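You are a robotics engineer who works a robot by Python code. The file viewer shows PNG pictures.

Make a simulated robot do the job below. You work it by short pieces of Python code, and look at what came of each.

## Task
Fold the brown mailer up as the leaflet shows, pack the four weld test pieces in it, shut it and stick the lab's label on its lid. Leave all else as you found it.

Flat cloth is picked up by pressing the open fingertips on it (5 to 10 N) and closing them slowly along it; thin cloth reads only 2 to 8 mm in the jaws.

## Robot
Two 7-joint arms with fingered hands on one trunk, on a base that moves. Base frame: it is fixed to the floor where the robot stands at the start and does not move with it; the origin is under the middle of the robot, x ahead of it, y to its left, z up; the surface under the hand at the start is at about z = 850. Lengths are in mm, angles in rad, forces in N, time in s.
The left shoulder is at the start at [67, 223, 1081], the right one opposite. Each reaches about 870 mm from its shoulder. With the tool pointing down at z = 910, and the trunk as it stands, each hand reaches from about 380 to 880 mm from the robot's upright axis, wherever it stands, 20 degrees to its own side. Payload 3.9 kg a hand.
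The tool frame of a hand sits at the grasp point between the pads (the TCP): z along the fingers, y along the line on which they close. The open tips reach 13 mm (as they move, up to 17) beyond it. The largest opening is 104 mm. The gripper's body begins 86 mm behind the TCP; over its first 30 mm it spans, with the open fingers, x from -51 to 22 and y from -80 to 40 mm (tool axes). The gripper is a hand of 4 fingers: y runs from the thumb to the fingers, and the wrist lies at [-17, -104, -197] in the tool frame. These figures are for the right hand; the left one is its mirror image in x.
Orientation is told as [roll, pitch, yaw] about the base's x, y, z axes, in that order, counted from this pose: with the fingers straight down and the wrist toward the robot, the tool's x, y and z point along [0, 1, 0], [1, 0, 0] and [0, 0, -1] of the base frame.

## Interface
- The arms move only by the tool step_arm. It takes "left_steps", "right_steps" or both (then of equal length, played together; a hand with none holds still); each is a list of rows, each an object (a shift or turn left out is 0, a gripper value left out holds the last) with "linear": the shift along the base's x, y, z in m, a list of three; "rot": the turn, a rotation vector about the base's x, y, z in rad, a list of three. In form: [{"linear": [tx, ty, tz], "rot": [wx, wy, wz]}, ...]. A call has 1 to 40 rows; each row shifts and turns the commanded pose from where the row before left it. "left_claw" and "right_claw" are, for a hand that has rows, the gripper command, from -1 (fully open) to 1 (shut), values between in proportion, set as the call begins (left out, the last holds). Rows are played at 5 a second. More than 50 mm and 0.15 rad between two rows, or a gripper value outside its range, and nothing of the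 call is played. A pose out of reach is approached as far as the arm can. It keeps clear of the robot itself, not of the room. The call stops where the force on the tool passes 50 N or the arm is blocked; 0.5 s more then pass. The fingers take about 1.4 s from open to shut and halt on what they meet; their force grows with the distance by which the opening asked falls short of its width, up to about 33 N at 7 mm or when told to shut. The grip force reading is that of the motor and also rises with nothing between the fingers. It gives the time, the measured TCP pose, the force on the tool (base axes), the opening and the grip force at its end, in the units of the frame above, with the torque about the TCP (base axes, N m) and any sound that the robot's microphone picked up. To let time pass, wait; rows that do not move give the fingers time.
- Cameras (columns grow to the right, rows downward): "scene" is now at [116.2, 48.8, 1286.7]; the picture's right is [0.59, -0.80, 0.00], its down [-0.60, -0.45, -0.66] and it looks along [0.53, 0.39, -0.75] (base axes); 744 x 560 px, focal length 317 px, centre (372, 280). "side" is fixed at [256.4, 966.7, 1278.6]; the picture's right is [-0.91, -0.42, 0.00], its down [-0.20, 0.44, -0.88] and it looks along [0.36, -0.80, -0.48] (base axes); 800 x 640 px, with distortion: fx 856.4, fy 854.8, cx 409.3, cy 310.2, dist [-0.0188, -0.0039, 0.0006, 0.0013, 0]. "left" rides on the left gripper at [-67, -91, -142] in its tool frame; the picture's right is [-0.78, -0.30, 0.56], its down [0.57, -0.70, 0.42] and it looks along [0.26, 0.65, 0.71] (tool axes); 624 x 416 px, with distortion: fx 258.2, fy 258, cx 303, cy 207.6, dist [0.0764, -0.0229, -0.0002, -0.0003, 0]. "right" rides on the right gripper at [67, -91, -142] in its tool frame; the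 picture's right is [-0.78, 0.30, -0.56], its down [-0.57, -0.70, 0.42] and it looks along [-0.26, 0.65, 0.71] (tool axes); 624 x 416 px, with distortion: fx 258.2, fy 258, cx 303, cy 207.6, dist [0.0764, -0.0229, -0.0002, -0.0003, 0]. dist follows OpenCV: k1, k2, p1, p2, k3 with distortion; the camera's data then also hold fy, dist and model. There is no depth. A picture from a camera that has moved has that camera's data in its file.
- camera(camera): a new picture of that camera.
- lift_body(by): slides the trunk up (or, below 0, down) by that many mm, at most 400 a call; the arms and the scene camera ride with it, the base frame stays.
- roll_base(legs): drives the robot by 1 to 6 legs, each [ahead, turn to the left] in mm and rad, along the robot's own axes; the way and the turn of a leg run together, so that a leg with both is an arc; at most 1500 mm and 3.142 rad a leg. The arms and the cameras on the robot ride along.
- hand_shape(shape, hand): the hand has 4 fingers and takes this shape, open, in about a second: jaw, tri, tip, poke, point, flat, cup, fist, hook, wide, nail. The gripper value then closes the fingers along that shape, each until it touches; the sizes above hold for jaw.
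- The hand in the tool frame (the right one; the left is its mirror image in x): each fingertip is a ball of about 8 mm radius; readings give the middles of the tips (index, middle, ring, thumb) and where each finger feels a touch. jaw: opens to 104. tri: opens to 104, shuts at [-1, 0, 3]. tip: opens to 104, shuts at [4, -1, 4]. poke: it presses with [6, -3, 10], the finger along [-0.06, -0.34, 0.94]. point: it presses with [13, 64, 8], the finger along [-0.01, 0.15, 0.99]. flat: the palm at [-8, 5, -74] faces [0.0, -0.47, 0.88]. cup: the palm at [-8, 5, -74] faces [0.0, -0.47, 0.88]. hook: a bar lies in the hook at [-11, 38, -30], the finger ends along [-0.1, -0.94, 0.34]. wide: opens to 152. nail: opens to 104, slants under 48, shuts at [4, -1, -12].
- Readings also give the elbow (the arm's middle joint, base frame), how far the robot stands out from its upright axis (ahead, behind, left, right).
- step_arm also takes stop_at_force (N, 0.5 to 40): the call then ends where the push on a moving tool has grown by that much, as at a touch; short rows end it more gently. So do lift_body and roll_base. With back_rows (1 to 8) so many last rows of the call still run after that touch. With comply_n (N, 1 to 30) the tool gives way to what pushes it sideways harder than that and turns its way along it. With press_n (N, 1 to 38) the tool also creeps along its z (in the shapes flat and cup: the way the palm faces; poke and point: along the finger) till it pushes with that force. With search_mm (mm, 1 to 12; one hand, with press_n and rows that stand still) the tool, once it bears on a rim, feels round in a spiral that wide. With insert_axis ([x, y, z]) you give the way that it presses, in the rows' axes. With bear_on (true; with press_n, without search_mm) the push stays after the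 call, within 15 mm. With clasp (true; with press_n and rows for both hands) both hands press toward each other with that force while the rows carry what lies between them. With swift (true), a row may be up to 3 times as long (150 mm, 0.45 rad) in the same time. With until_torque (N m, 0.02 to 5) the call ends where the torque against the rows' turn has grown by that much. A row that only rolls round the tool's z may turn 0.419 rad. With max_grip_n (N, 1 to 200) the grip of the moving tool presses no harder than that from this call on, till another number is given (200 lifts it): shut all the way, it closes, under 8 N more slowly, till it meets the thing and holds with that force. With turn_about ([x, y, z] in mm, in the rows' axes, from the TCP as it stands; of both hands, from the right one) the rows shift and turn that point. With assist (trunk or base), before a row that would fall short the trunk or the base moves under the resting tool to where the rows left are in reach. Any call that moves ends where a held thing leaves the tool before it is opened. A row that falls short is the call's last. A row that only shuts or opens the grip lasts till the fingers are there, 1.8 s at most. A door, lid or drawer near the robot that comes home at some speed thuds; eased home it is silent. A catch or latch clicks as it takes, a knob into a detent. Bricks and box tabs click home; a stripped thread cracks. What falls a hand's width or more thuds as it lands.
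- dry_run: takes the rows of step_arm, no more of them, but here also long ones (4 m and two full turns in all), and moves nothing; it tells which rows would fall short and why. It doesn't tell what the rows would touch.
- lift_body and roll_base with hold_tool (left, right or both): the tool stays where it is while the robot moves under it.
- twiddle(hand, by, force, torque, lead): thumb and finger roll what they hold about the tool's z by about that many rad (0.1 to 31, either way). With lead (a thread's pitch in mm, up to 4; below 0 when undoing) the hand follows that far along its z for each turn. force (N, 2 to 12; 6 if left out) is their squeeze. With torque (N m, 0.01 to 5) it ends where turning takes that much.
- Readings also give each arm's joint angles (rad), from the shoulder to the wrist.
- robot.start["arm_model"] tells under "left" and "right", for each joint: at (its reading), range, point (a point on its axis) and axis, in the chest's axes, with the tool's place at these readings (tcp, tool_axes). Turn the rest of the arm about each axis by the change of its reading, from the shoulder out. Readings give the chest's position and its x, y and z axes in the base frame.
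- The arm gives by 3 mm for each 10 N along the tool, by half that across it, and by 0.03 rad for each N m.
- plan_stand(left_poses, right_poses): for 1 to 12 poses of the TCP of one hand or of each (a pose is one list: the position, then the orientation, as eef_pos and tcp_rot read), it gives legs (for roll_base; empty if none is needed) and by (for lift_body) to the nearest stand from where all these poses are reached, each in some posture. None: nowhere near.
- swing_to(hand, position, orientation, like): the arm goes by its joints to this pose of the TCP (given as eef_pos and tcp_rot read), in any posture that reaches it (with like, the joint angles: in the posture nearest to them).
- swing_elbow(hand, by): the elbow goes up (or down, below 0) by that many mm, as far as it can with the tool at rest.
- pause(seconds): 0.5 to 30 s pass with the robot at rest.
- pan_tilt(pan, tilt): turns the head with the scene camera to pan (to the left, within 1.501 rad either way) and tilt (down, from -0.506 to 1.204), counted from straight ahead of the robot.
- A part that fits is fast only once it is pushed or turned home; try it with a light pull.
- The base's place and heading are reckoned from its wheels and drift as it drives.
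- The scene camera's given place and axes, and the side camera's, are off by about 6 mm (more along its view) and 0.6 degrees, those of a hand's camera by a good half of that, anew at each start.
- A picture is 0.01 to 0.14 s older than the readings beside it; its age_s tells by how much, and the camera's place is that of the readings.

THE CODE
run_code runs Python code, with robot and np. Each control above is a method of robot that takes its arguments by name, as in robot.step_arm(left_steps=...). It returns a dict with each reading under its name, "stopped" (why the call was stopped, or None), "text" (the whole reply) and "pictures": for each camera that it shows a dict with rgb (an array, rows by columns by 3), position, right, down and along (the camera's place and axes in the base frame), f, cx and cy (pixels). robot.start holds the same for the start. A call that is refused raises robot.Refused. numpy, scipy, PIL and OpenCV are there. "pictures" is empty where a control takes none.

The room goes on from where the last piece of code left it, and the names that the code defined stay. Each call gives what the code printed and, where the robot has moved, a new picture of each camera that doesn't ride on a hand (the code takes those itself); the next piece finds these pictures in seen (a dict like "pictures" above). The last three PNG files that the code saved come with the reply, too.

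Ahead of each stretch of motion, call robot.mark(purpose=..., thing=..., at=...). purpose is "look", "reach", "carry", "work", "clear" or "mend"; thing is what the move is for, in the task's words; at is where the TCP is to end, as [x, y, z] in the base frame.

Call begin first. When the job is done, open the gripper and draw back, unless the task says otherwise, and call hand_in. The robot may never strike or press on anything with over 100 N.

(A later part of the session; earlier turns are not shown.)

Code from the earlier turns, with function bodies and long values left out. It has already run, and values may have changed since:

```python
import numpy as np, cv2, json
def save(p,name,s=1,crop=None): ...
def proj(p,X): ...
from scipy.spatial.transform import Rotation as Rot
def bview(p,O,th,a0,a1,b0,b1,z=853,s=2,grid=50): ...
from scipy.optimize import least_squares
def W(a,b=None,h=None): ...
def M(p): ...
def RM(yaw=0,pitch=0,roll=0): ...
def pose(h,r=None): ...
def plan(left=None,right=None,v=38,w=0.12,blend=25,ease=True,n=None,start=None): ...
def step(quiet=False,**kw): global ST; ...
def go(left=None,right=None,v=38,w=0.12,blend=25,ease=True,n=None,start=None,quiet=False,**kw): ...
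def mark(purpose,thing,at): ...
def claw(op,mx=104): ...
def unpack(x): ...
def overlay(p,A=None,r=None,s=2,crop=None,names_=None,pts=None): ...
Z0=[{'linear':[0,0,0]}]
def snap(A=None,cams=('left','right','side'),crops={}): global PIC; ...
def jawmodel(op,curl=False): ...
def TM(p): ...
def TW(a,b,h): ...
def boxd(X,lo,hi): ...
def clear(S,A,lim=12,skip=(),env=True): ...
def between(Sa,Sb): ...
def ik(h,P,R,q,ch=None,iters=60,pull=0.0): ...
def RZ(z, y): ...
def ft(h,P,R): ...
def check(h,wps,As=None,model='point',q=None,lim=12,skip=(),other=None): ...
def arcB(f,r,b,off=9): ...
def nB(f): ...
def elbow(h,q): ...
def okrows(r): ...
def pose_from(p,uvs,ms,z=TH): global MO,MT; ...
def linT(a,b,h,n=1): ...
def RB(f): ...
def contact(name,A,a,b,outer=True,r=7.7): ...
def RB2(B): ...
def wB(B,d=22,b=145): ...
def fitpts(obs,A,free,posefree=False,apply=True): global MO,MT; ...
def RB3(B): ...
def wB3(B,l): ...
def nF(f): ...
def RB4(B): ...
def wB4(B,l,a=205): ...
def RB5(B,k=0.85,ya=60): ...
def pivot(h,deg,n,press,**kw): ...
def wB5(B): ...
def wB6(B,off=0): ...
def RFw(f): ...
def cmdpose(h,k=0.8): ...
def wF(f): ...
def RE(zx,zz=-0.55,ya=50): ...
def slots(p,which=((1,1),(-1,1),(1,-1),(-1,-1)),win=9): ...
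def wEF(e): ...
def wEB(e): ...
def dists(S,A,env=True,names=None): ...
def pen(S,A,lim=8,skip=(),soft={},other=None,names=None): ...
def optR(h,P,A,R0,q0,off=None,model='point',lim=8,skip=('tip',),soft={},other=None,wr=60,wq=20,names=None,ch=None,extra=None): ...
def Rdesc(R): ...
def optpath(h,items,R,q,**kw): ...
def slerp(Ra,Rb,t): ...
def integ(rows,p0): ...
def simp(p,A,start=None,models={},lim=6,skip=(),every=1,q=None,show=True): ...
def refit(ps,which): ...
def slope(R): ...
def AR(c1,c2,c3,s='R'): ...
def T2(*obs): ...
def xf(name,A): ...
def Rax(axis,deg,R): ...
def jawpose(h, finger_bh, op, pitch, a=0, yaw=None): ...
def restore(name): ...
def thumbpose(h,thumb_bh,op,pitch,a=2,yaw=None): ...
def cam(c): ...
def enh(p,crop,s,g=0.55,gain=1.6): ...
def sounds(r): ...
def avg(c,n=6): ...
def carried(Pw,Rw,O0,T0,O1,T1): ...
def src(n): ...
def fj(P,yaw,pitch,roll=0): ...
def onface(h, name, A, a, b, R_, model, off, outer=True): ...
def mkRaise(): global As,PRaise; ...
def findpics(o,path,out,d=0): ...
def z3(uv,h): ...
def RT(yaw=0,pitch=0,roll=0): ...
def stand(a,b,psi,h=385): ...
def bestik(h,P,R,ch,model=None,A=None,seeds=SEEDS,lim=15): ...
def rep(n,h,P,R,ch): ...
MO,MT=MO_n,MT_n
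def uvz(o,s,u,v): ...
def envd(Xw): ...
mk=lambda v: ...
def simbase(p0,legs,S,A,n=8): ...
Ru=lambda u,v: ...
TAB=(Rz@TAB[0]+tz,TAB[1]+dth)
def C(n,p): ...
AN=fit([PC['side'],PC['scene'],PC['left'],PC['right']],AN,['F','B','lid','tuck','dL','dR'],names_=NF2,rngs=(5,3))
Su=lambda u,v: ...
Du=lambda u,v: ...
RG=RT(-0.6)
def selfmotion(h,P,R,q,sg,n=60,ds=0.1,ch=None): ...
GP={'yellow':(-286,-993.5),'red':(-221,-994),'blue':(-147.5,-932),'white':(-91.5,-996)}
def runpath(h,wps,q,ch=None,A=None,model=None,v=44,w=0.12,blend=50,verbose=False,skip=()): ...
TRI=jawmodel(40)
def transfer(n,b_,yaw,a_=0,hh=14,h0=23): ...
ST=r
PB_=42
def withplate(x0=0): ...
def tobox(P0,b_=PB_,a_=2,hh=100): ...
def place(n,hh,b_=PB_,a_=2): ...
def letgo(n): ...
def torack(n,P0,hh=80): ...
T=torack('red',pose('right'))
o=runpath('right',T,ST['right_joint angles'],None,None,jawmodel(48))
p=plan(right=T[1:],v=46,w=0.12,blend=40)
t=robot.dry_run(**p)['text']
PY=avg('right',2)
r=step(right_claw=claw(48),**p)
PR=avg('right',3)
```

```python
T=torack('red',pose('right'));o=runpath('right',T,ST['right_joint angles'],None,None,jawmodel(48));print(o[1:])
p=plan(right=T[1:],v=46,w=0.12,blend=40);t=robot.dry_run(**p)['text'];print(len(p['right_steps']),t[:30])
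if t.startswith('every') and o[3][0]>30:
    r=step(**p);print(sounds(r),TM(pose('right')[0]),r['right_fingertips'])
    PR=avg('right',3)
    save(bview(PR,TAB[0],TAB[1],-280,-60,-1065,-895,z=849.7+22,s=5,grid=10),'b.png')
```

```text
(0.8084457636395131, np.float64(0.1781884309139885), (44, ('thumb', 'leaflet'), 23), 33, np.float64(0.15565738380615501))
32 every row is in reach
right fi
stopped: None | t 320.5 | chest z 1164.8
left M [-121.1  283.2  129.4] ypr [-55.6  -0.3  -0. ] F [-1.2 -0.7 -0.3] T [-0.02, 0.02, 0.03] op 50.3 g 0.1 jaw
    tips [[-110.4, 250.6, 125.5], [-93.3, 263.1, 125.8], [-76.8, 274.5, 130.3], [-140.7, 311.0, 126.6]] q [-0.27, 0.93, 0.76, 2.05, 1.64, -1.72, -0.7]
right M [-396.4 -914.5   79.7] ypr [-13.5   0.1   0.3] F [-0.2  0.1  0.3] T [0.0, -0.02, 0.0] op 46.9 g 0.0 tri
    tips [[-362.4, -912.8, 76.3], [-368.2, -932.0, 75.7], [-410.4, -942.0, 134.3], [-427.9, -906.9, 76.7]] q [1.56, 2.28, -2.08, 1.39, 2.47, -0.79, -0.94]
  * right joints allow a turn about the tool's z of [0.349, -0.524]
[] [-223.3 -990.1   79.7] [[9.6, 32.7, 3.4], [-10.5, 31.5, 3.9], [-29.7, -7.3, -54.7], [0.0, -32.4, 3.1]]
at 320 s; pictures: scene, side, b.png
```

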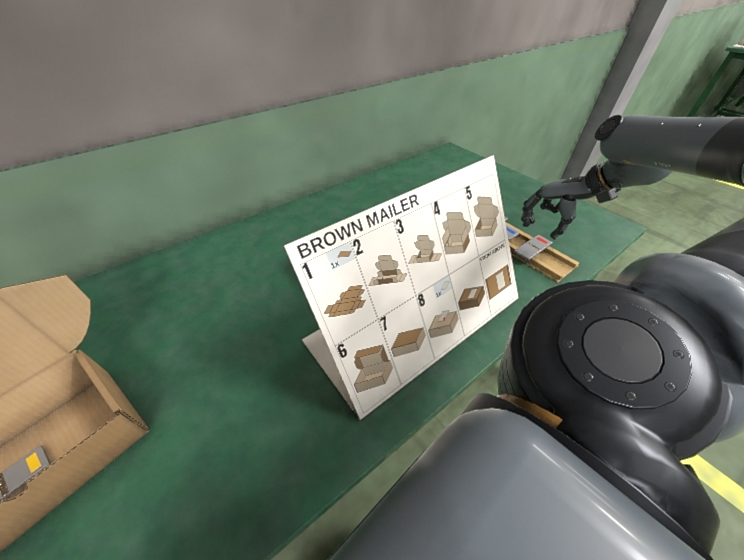

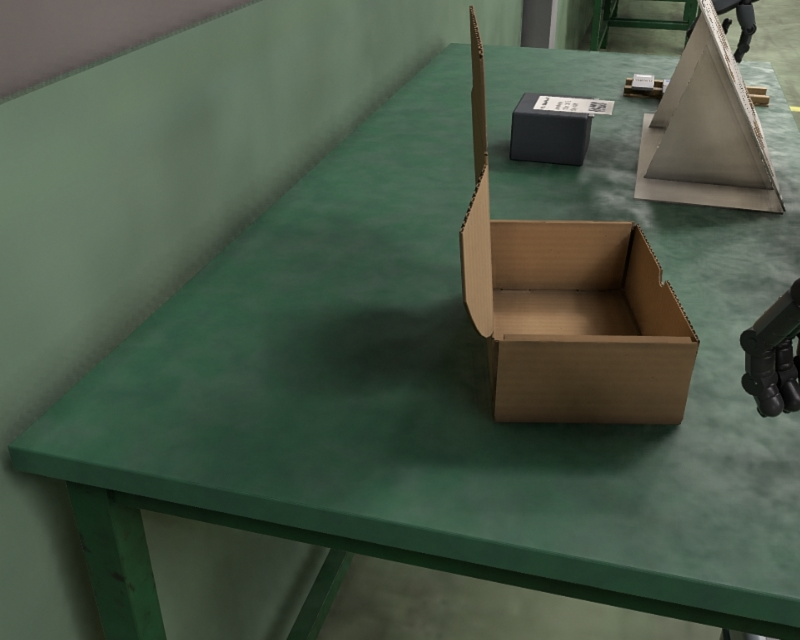

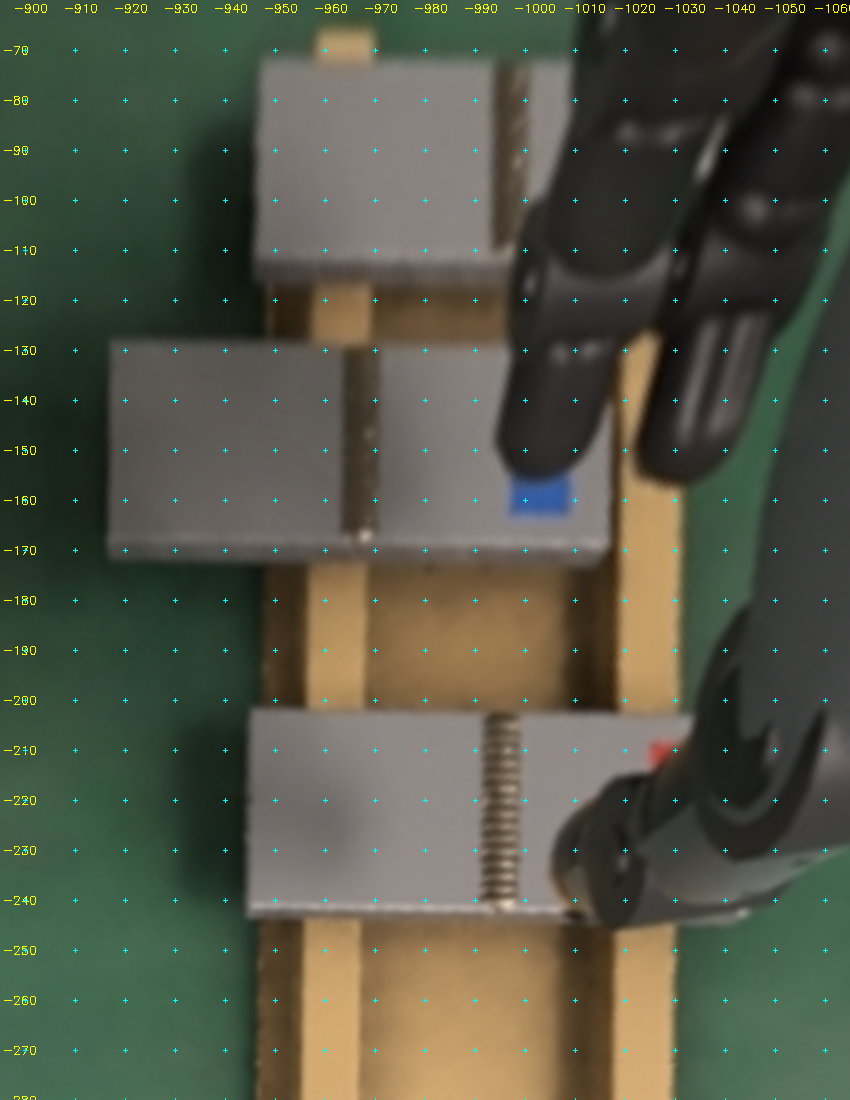

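```python
def pick(n,a_,b_,yaw=-0.7,hh=22.5,grip=18):
    R_=RT(yaw);G=(TW(a_,b_,hh),R_);mark('reach',n+' weld test piece',G[0])
    p=plan(right=[(G[0]+[0,0,28],R_),G],v=20,blend=10);t=robot.dry_run(**p)['text']
    if not t.startswith('every'): print(t[:200]);return None
    r=step(quiet=True,**p);P=TM(pose('right')[0]);print('at',P,r['right_ft_force'],r.get('right_touch'),sounds(r))
    if abs(P[2]-hh)>2.2 or r['right_ft_force'][2]>4: return None
    r=step(right_steps=Z0*1,right_claw=1,max_grip_n=grip,quiet=True);print('shut',r['right_opening'],r['right_grip_force'],r['right_ft_force'],r['right_touch'],TM(pose('right')[0]))
    return r if r['right_opening']>32 and r['right_grip_force']>10 else None
def carry(n,b_,a_,x0=0):
    P0=pose('right');T=tobox((P0[0]+[0,0,55],P0[1]),b_,a_);T=[P0]+T
    o=runpath('right',T,ST['right_joint angles'],None,None,withplate(x0),blend=30);print(o[1:])
    p=plan(right=T[1:],v=44,w=0.12,blend=30);t=robot.dry_run(**p)['text'];print(len(p['right_steps']),t[:30])
    if not(t.startswith('every') and o[3][0]>30): return None
    mark('carry',n+' weld test piece, into the mailer',T[-1][0])
    r=step(quiet=True,**p);print('over',M(pose('right')[0]),r['right_ft_force'],r['right_opening'],r['right_touch'],sounds(r),TM(r['right_elbow']));return r
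r=pick('red',-222,-994.7)
if r: r=carry('red',39.5,6)
snap(None,('right',));save(bview(PIC['right'],MO,MT,-50,50,-20,115,z=MO[2]+M(pose('right')[0])[2]-1,s=5,grid=10),'y.png')
```

```text
at [-224.3 -999.    22.7] [0.2, 0.0, -0.2] None []
shut 34.9 17.8 [0.5, 0.4, 1.1] [[9.1, 19.7, 4.1], [-10.8, 20.2, 4.2], None, [-0.1, -20.2, 2.9]] [-224.  -999.3   22.4]
(0.2405128788442285, np.float64(0.17516298751488213), (47, ('plate', 'leaflet'), 9), 34, np.float64(0.19531254594799874))
34 every row is in reach
right fi
over [ 6.1 40.6 99.6] [0.4, -0.3, -2.3] 33.8 [[9.3, 20.2, 4.3], [-10.8, 20.1, 3.6], None, [0.0, -20.6, 3.2]] [] [-199.  -351.7  354.4]
at 331 s; pictures: scene, side, right.png, y.png
```

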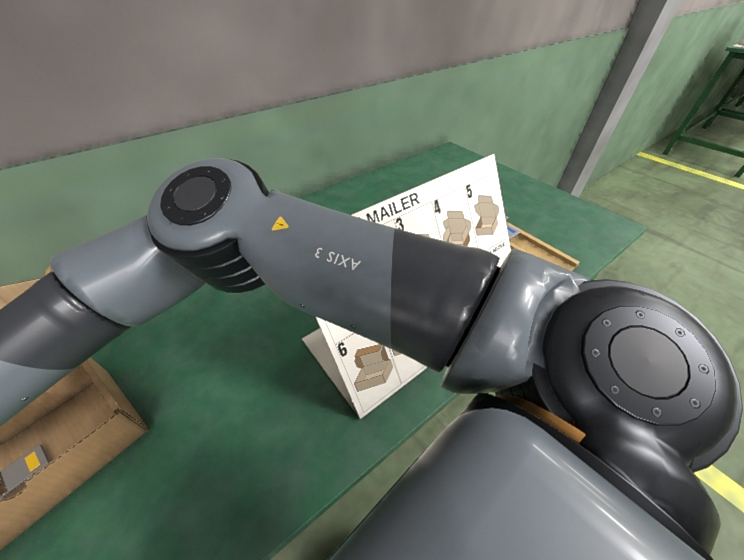

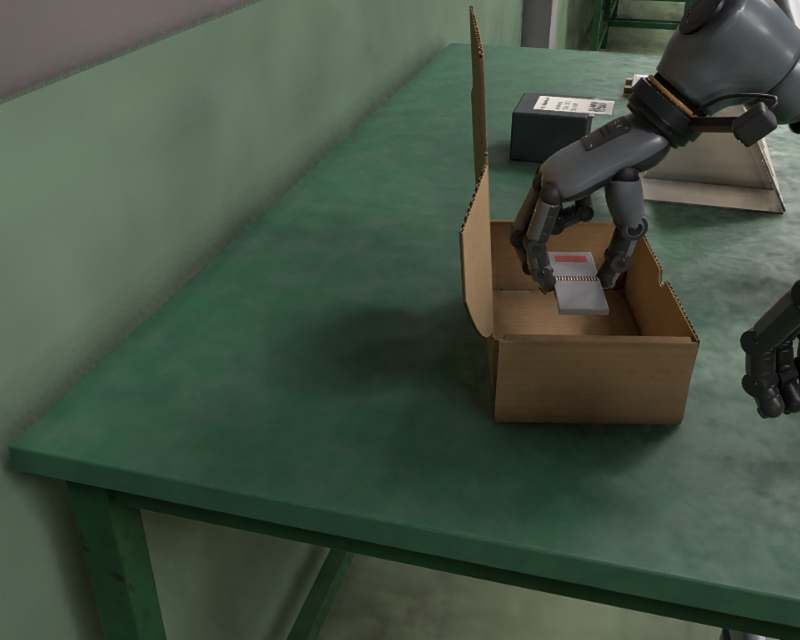

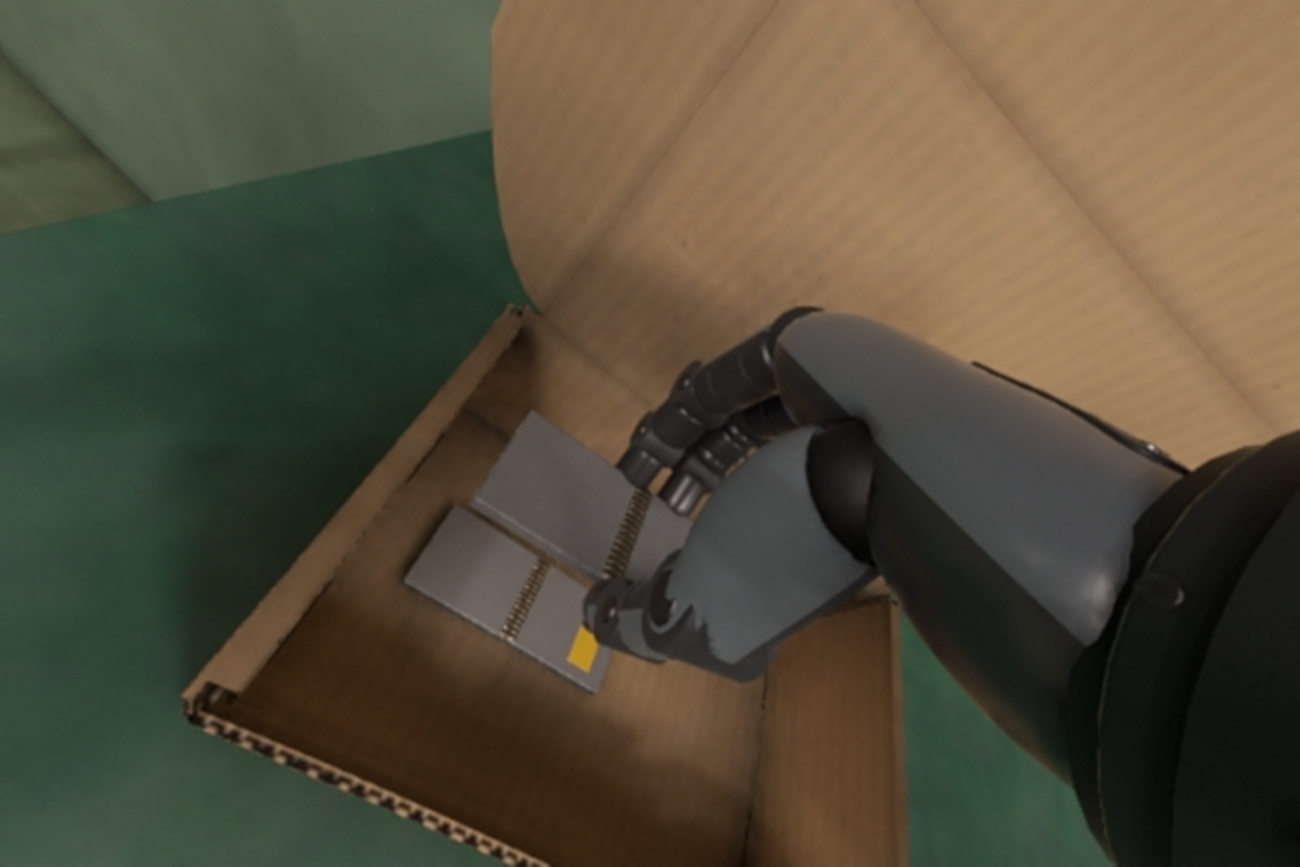

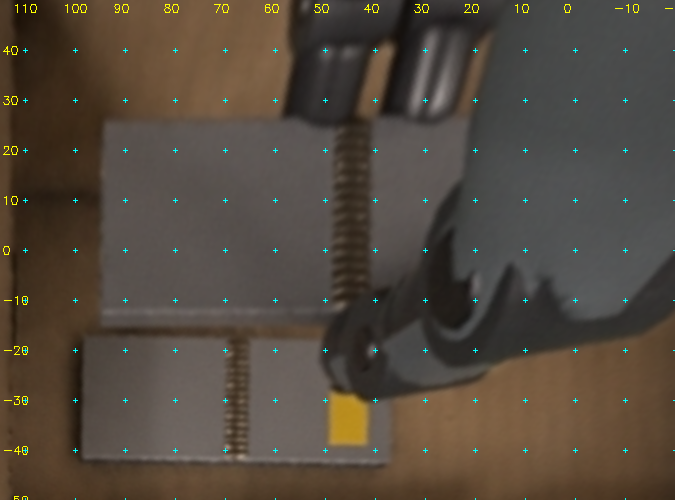

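```python
def fresh(h):
    p_=cam(h);R_=pose(h)[1];off=np.array([67 if h=='right' else -67,-91,-142.]);return np.array(p_['position'])-R_@off
print(M(fresh('right')),M(pose('right')[0]))
r=place('red',17,35.5,5.5);r=letgo('red')
PY=avg('right',2);save(bview(PY,MO,MT,-50,50,-20,115,z=MO[2]+13,s=5,grid=10),'y.png')
GP['blue']=(-148.5,-933)
def back(n):
    T=torack(n,pose('right'));o=runpath('right',T,ST['right_joint angles'],None,None,withplate(0) if 0 else jawmodel(48));print(o[1:],o[0].round(2))
    p=plan(right=T[1:],v=46,w=0.12,blend=40);t=robot.dry_run(**p)['text'];print(len(p['right_steps']),t[:30])
    return T,p,o,t
T,p,o,t=back('blue')
runpath('right',T[-4:]+[(TW(-148.5,-933,22.5),RG)],[1.59,2.17,-1.32,1.84,2.02,-1.18,-0.12],None,None,TRI,verbose=True,v=25)
```

```text
[ 6.5 40.7 98.2] [ 6.1 40.6 99.6]
down [ 5.8 35.9 15.7] [0.2, -0.3, -1.6] [[8.9, 19.3, 4.0], [-11.4, 19.9, 4.2], None, [0.2, -19.7, 3.0]] []
open 47.9 [0.1, 0.5, -0.1] None []
(0.7166256662892543, np.float64(0.17258172232905888), (56, ('thumb', 'leaflet'), 23), 33, np.float64(0.20305363937806487)) [ 1.4  2.2 -1.9  1.6  2.3 -0.6 -0.6]
32 every row is in reach
right fi
0 [ -56. -791.  321.] [1.59, 2.13, -1.34, 1.7, 2.04, -1.21, -0.21] 0 [('thumb', 'leaflet', 67)]
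2 [ -59. -836.  315.] [1.58, 2.11, -1.37, 1.56, 2.06, -1.22, -0.3] 0 [('thumb', 'leaflet', 60)]
4 [ -63. -885.  308.] [1.57, 2.06, -1.4, 1.38, 2.08, -1.24, -0.41] 0 [('thumb', 'leaflet', 63)]
6 [ -66. -934.  302.] [1.56, 1.98, -1.43, 1.15, 2.11, -1.27, -0.53] 0 [('thumb', 'leaflet', 91)]
8 [ -76. -975.  281.] [1.52, 1.92, -1.48, 0.97, 2.17, -1.26, -0.64] 0 []
10 [ -96. -971.  238.] [1.45, 2.04, -1.55, 1.17, 2.24, -1.11, -0.62] 0 []
12 [-115. -957.  194.] [1.4, 2.15, -1.63, 1.37, 2.27, -0.95, -0.59] 0 [('palm', 'leaflet', 88), ('thumb', 'leaflet', 89)]
14 [-134. -944.  151.] [1.36, 2.22, -1.7, 1.53, 2.28, -0.8, -0.58] 0 [('palm', 'leaflet', 67), ('index', 'leaflet', 70)]
16 [-146. -935.  104.] [1.34, 2.23, -1.8, 1.6, 2.32, -0.66, -0.61] 0 [('palm', 'leaflet', 58), ('index', 'leaflet', 59)]
18 [-149. -933.   55.] [1.35, 2.16, -1.93, 1.57, 2.41, -0.55, -0.71] 0 [('cam', 'leaflet', 51), ('thumb', 'leaflet', 55)]
20 [-149. -933.   22.] [1.38, 2.09, -2.04, 1.52, 2.53, -0.49, -0.82] 0 [('cam', 'leaflet', 35), ('fore', 'leaflet', 50)]
at 334 s; pictures: scene, side, y.png
```

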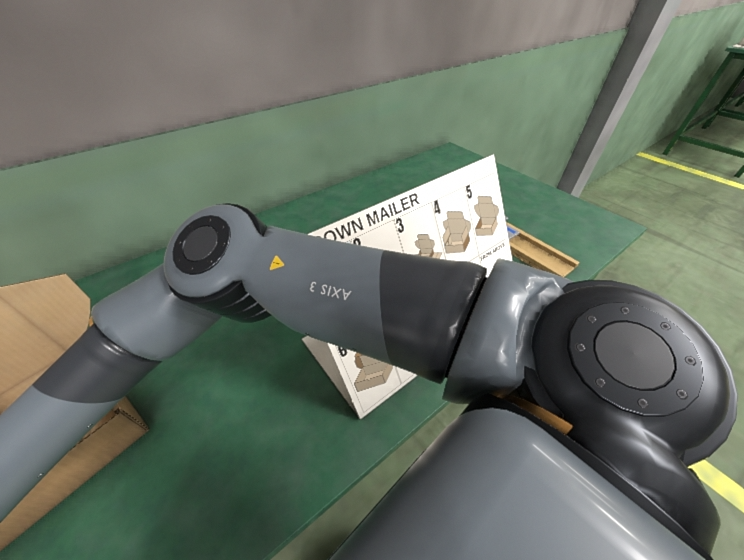

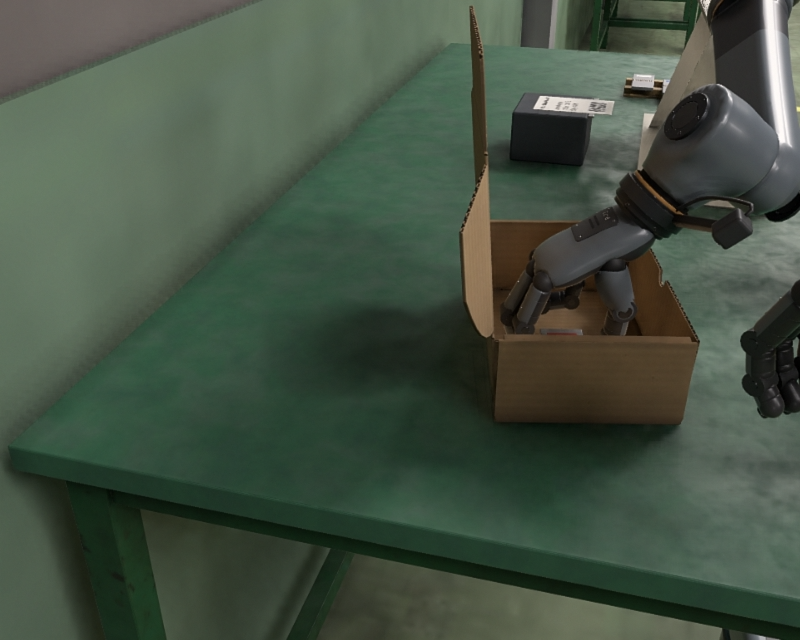

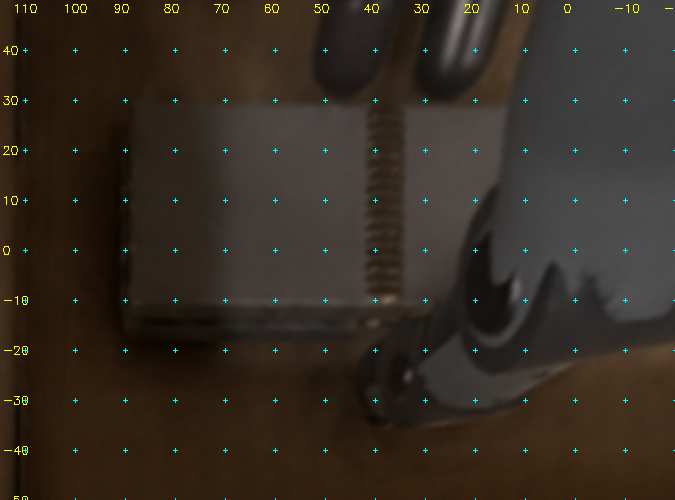

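```python
GP['blue']=(-150,-928)
T=torack('blue',(fresh('right'),pose('right')[1]),hh=52);o=runpath('right',T,ST['right_joint angles'],None,None,jawmodel(48));print(o[1:])
p=plan(right=T[1:],v=46,w=0.12,blend=40,start={'right':T[0]});t=robot.dry_run(**p)['text'];print(len(p['right_steps']),t[:30])
if t.startswith('every') and o[3][0]>30:
    mark('reach','blue weld test piece',T[-1][0])
    r=step(quiet=True,**p);print(sounds(r),TM(pose('right')[0]),r['right_fingertips'])
    PR=avg('right',4);print([TM(fresh('right')).round(1).tolist() for _ in range(3)])
    save(bview(PR,TAB[0],TAB[1],-200,-60,-1050,-890,z=849.7+22,s=7,grid=10),'b.png');save(overlay(PR,None,ST,s=4,crop=(170,100,400,370)),'r.png')
```

```text
(0.6842155580707803, np.float64(0.17302276465594835), (50, ('thumb', 'leaflet'), 33), 34, np.float64(0.2233089227407754))
33 every row is in reach
right fi
[] [-150.5 -927.2   54.1] [[9.9, 31.8, 4.3], [-10.6, 31.8, 4.1], [-29.8, -7.1, -54.1], [0.1, -33.9, 2.6]]
[[-151.3, -926.7, 52.9], [-151.3, -926.7, 52.9], [-151.3, -926.7, 52.9]]
at 341 s; pictures: scene, side, b.png, r.png
```

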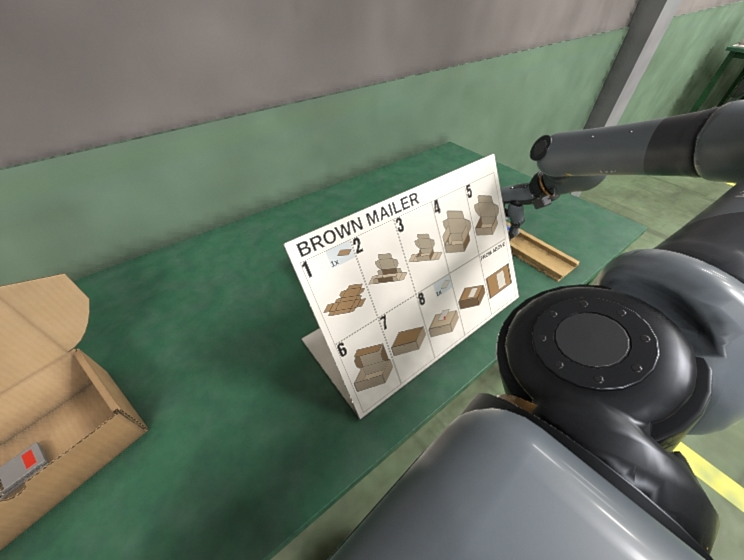

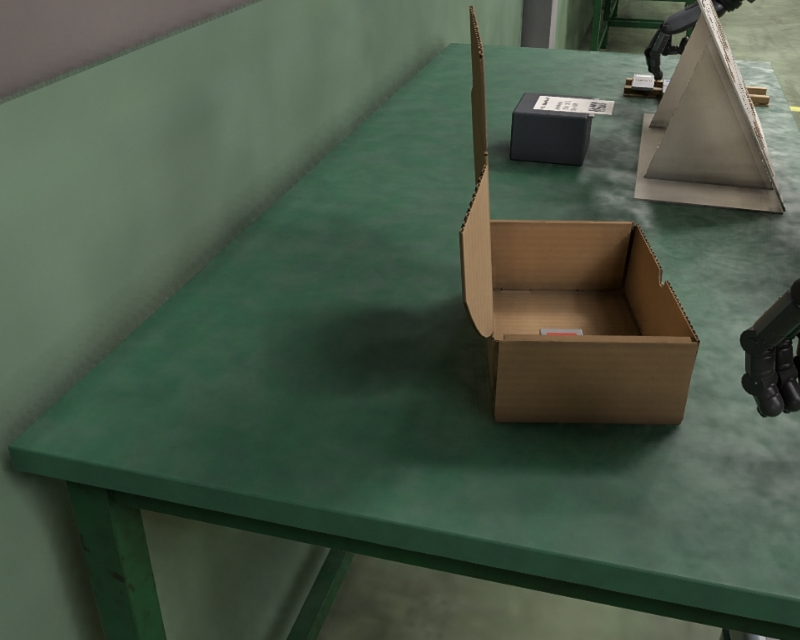

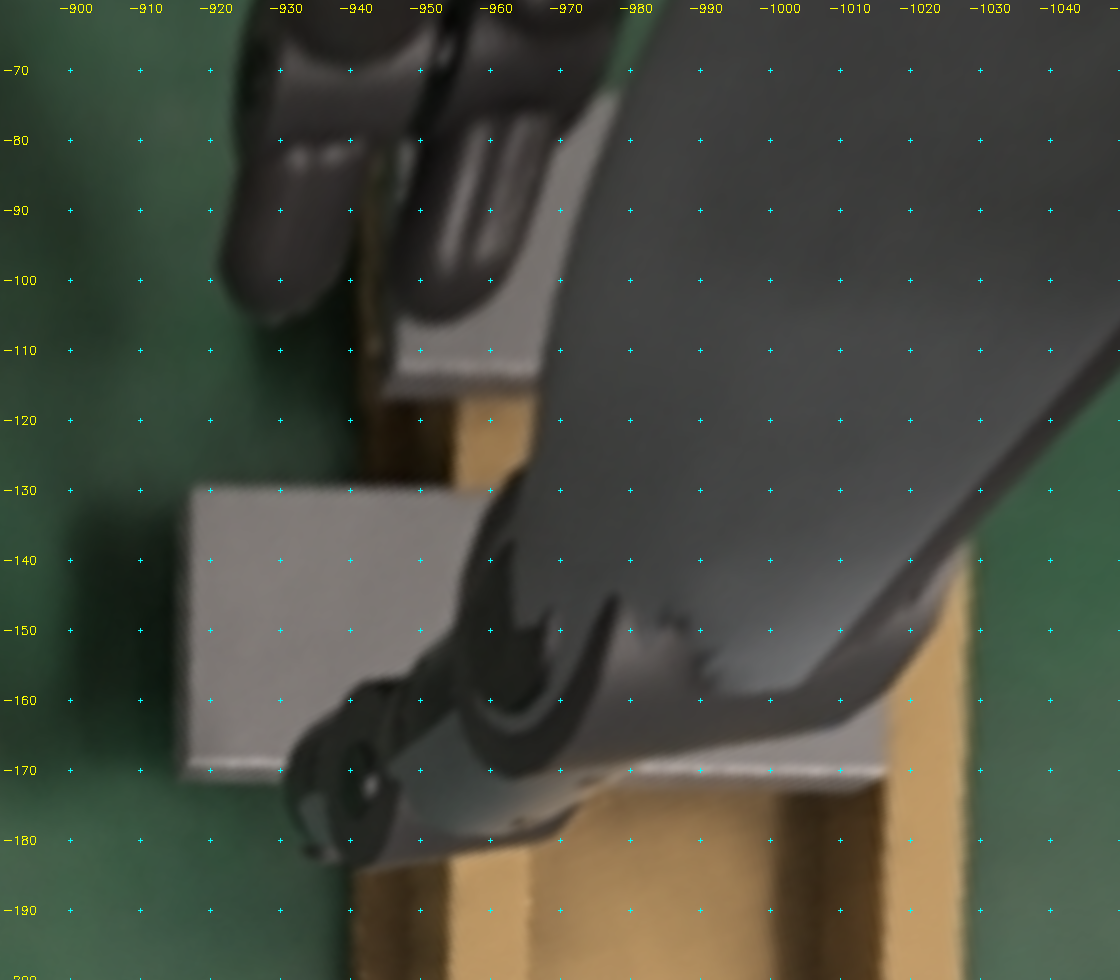

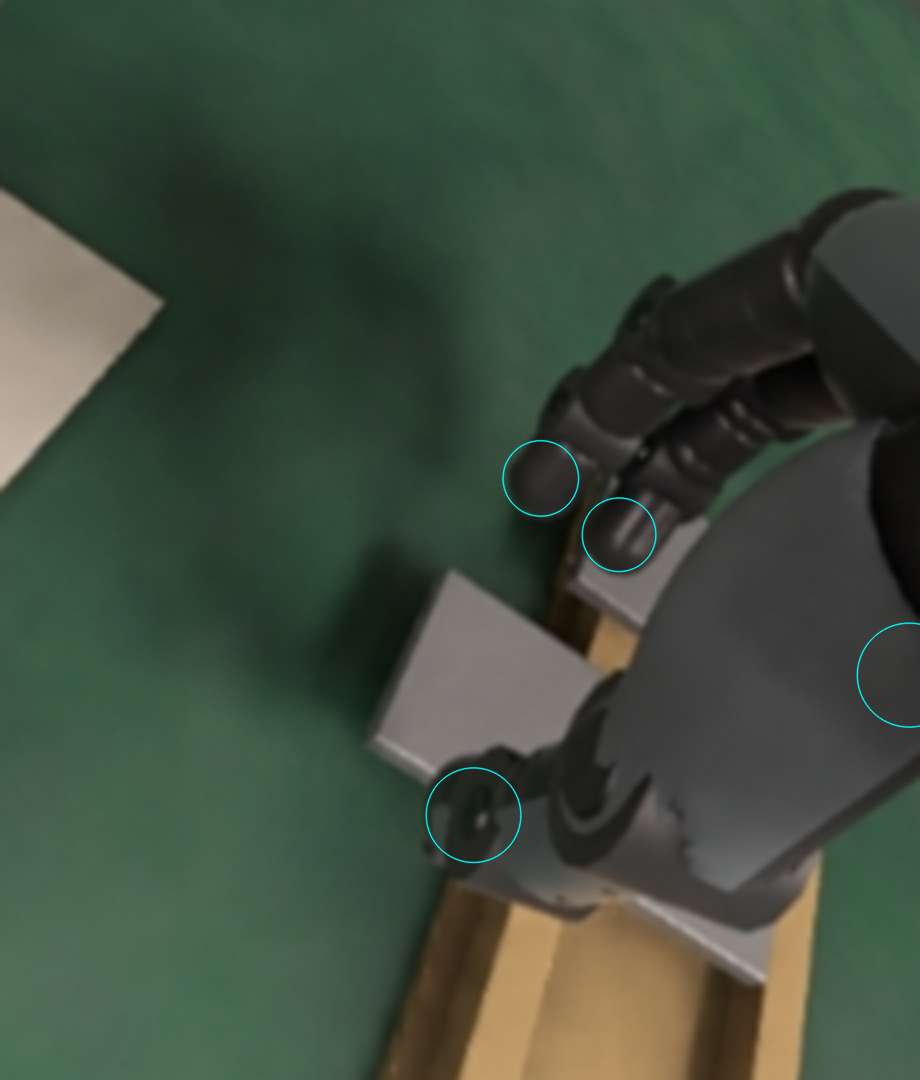

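```python
r=pick('blue',-151.3,-929.8,grip=24)
if r and all(r['right_touch'][i] for i in(0,1,3)):
    mark('carry','blue weld test piece, into the mailer',W(8,76,100))
    r=step(right_steps=linT(0,-1,7)+linT(0,-3,14)+linT(0,-8,22),quiet=True);print(sounds(r),TM(pose('right')[0]),r['right_ft_force'],r['right_torque'],r['right_opening'],r['right_touch'])
PR=avg('right',2);save(enh(PR,(170,100,400,370),4,g=.9,gain=1.1),'r.png');save(enh(avg('side',3),(600,20,760,120),7,g=.9,gain=1.1),'s.png')
```

```text
at [-149.8 -930.6   22.3] [-0.5, 0.4, 0.9] [None, [-15.2, 38.0, 2.1], None, None] []
shut 32.6 16.7 [-0.5, 0.6, 0.9] [[9.2, 19.6, 4.2], [-11.1, 20.8, 4.0], None, [-0.4, -19.5, 3.5]] [-149.9 -930.5   22.7]
[] [-151.4 -944.3   67.2] [-0.7, 0.3, -1.8] [0.07, 0.01, -0.01] 32.8 [[8.9, 18.8, 4.2], [-11.2, 18.8, 4.0], None, [0.0, -21.7, 3.4]]
at 344 s; pictures: scene, side, r.png, s.png
```

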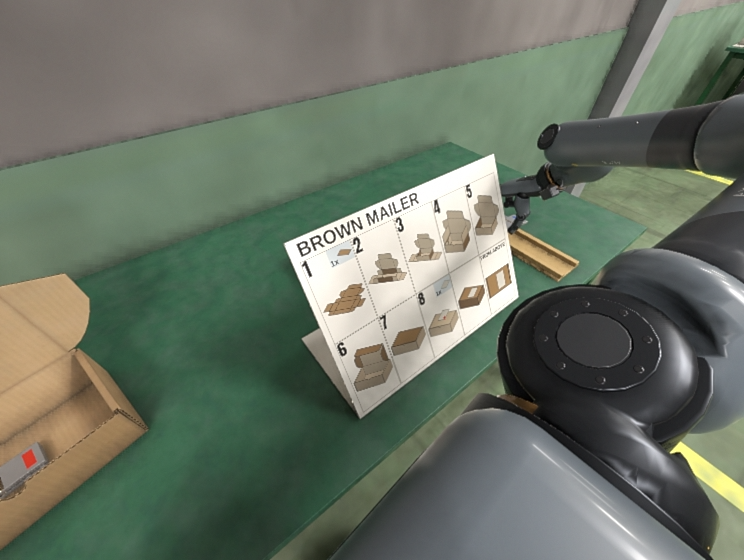

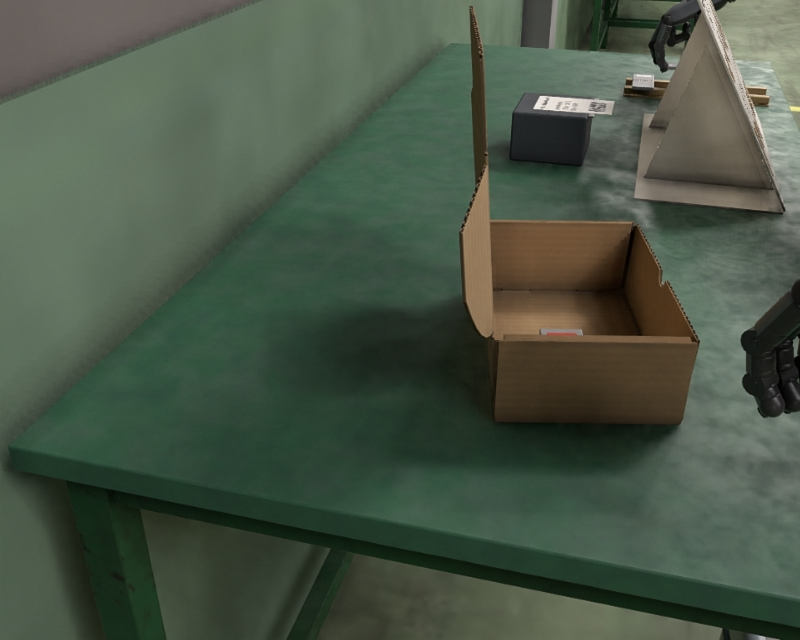

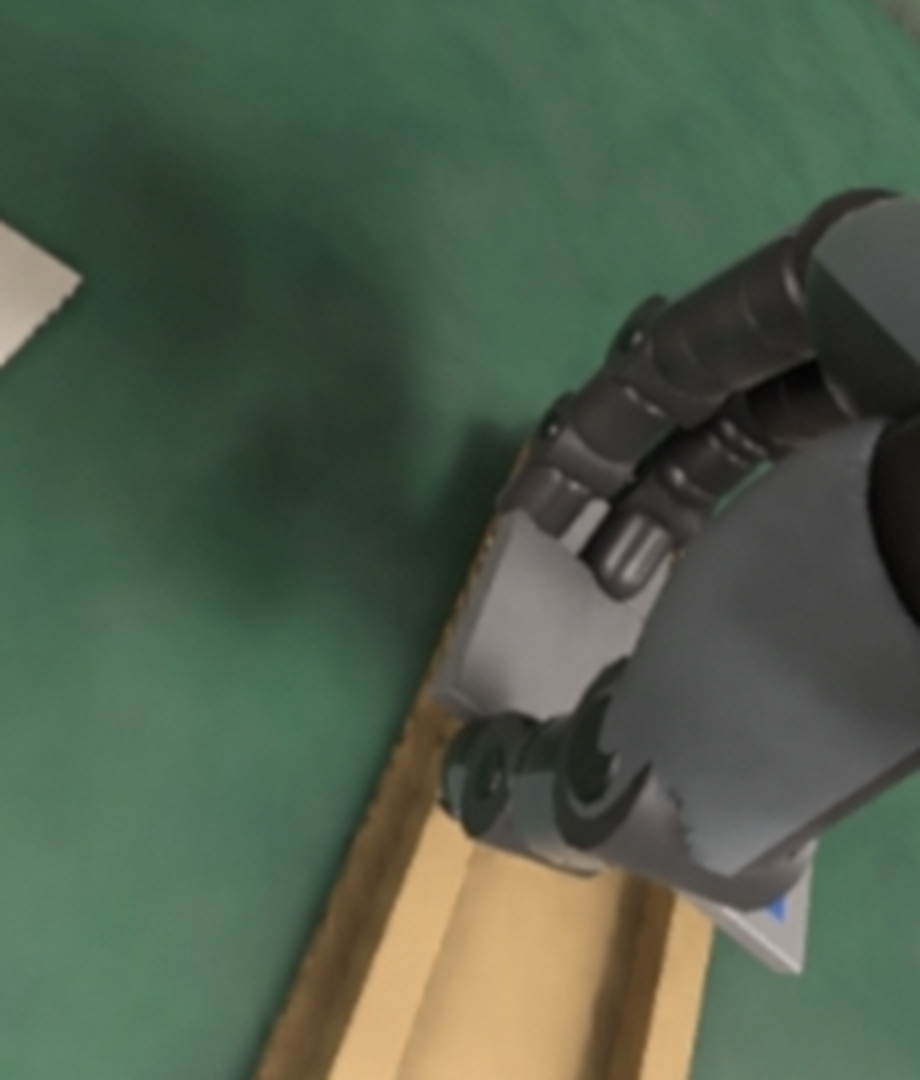

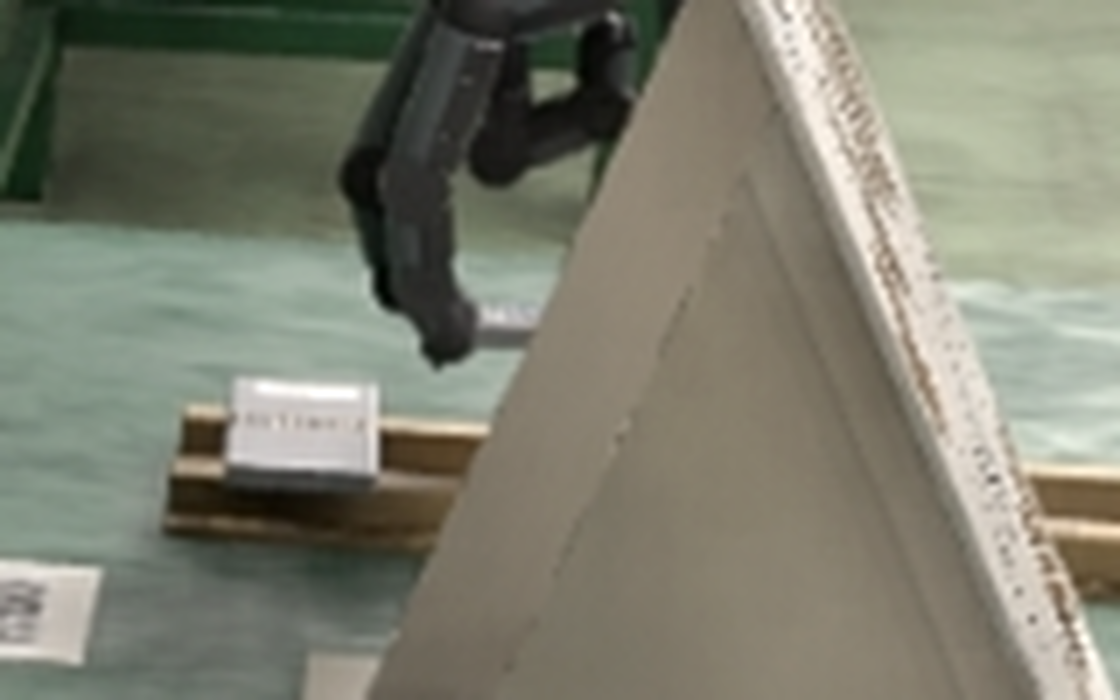

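```python
def platefit(p_,uvs,ptsl):
    P_,R_=pose('right')
    def f(x):
        Rp=Rot.from_rotvec(x[:3]).as_matrix();X=(np.array(ptsl)@Rp.T+x[3:])@R_.T+P_
        return np.r_[(proj(p_,X)-np.array(uvs)).ravel(),(x[4]+1)*.5,x[0]*10]
    s=least_squares(f,[0,0,0,-37,-1,4.]);return np.degrees(s.x[:3]),s.x[3:],s.fun.round(1)
u=lambda a,b:uvz((170,100),4,a,b)
print(platefit(PR,[u(516,510),u(455,690),u(801,968),u(437,699)],[[50,20,-2.5],[50,-20,-2.5],[-50,-20,-2.5],[50,-20,2.5]]))
print(ST['right_fingertips'],ST['right_grip_force'])
r=robot.pause(seconds=1.0);ST=r;print(r['right_fingertips'],r['right_grip_force'],r['right_touch'])
PR2=avg('right',2)
save(np.hstack([enh(PR,(270,210,390,360),5,g=.9,gain=1.1),enh(PR2,(270,210,390,360),5,g=.9,gain=1.1)]),'r.png')
```

```text
(array([ 4.9, 11.5, -1.1]), array([-35.8,   1.2,  12.4]), array([-0. , -0.5,  0.4,  0.5,  0. ,  0.3, -0.4, -0.1,  1.1,  0.9]))
[[9.5, 23.7, 3.9], [-10.7, 23.5, 3.6], [-29.4, -5.0, -63.7], [0.1, -26.3, 3.4]] 24.1
[[9.5, 23.7, 3.9], [-11.3, 24.8, 3.9], [-29.4, -5.0, -63.7], [0.1, -26.3, 3.4]] 24.0 [[9.3, 19.9, 3.3], [-11.9, 20.0, 4.1], None, [0.2, -20.9, 3.3]]
at 345 s; pictures: scene, side, r.png
```

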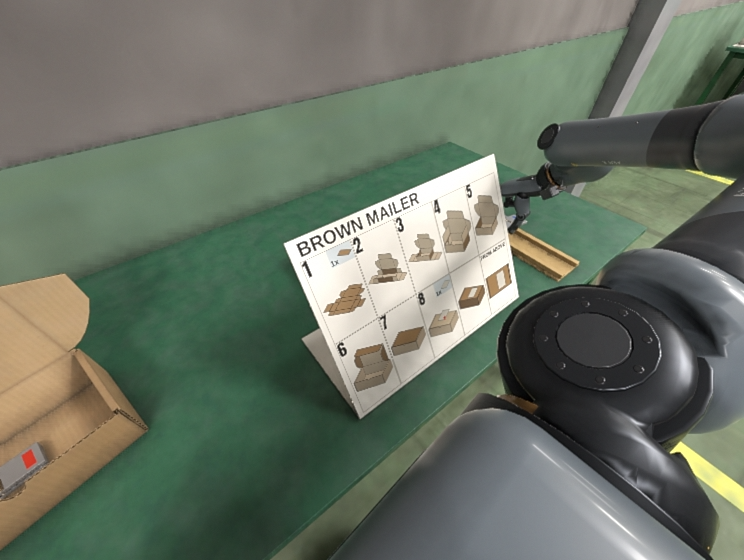

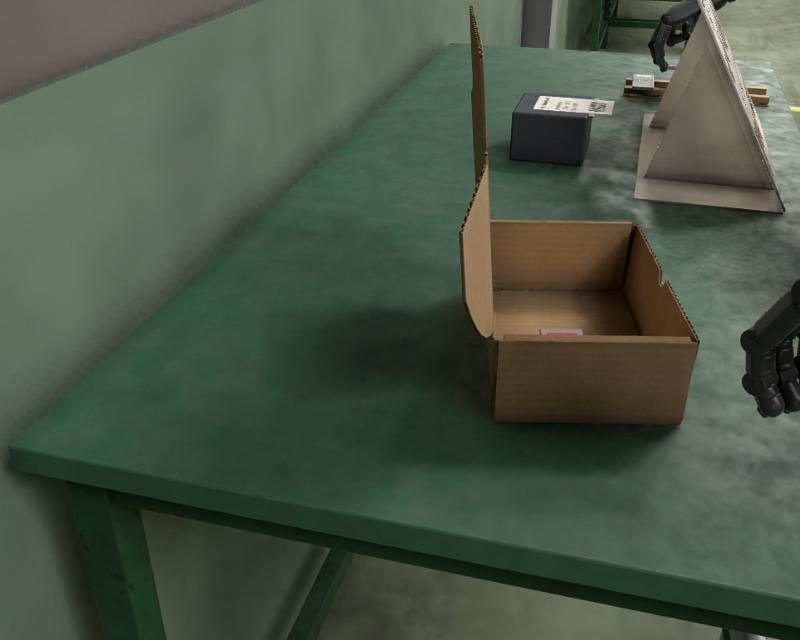

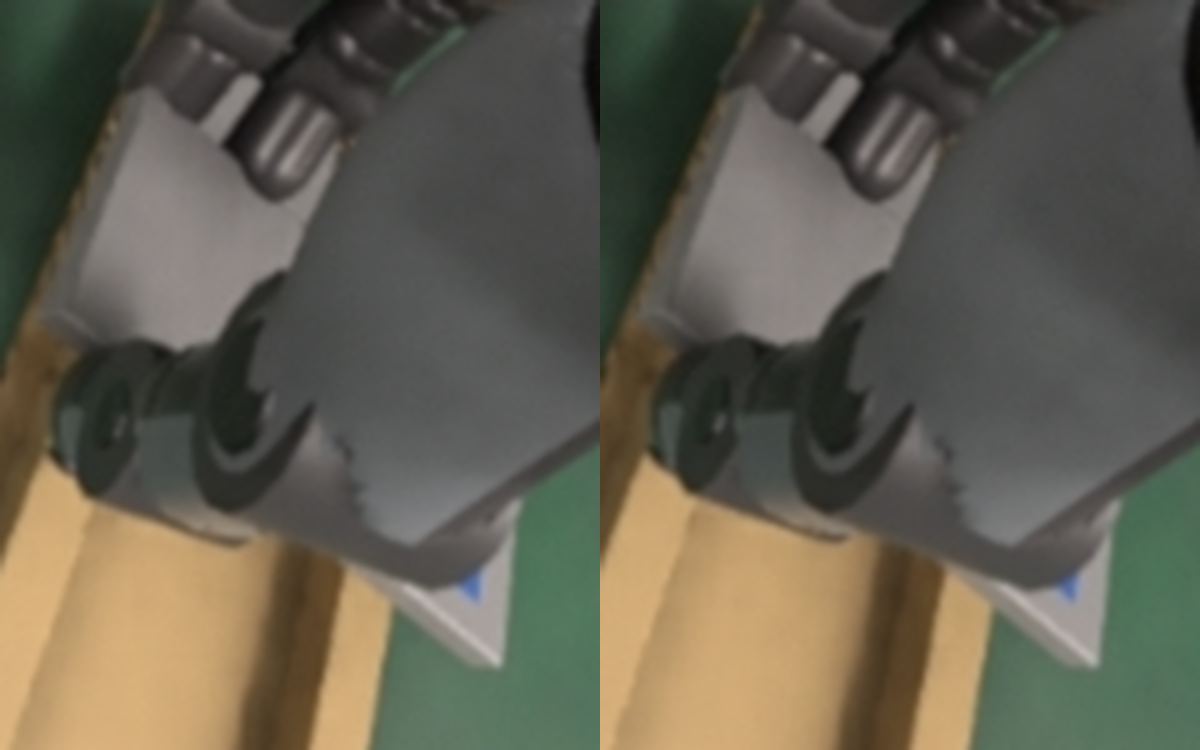

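```python
r=go(right=[(TW(-112,-990,175),RT(2))],v=40,quiet=True);print(r['right_ft_force'],r['right_torque'],r['right_opening'],r['right_grip_force'],r['right_touch'],sounds(r))
PR3=avg('right',2)
save(np.hstack([enh(PR2,(270,210,390,360),5,g=.9,gain=1.1),enh(PR3,(270,210,390,360),5,g=.9,gain=1.1)]),'r.png')
```

```text
[1.1, 0.9, -1.6] [0.06, -0.02, 0.0] 31.5 23.7 [[9.2, 20.5, 4.7], [-11.0, 20.1, 3.6], None, [0.4, -19.9, 2.4]] []
at 346 s; pictures: scene, side, r.png
```

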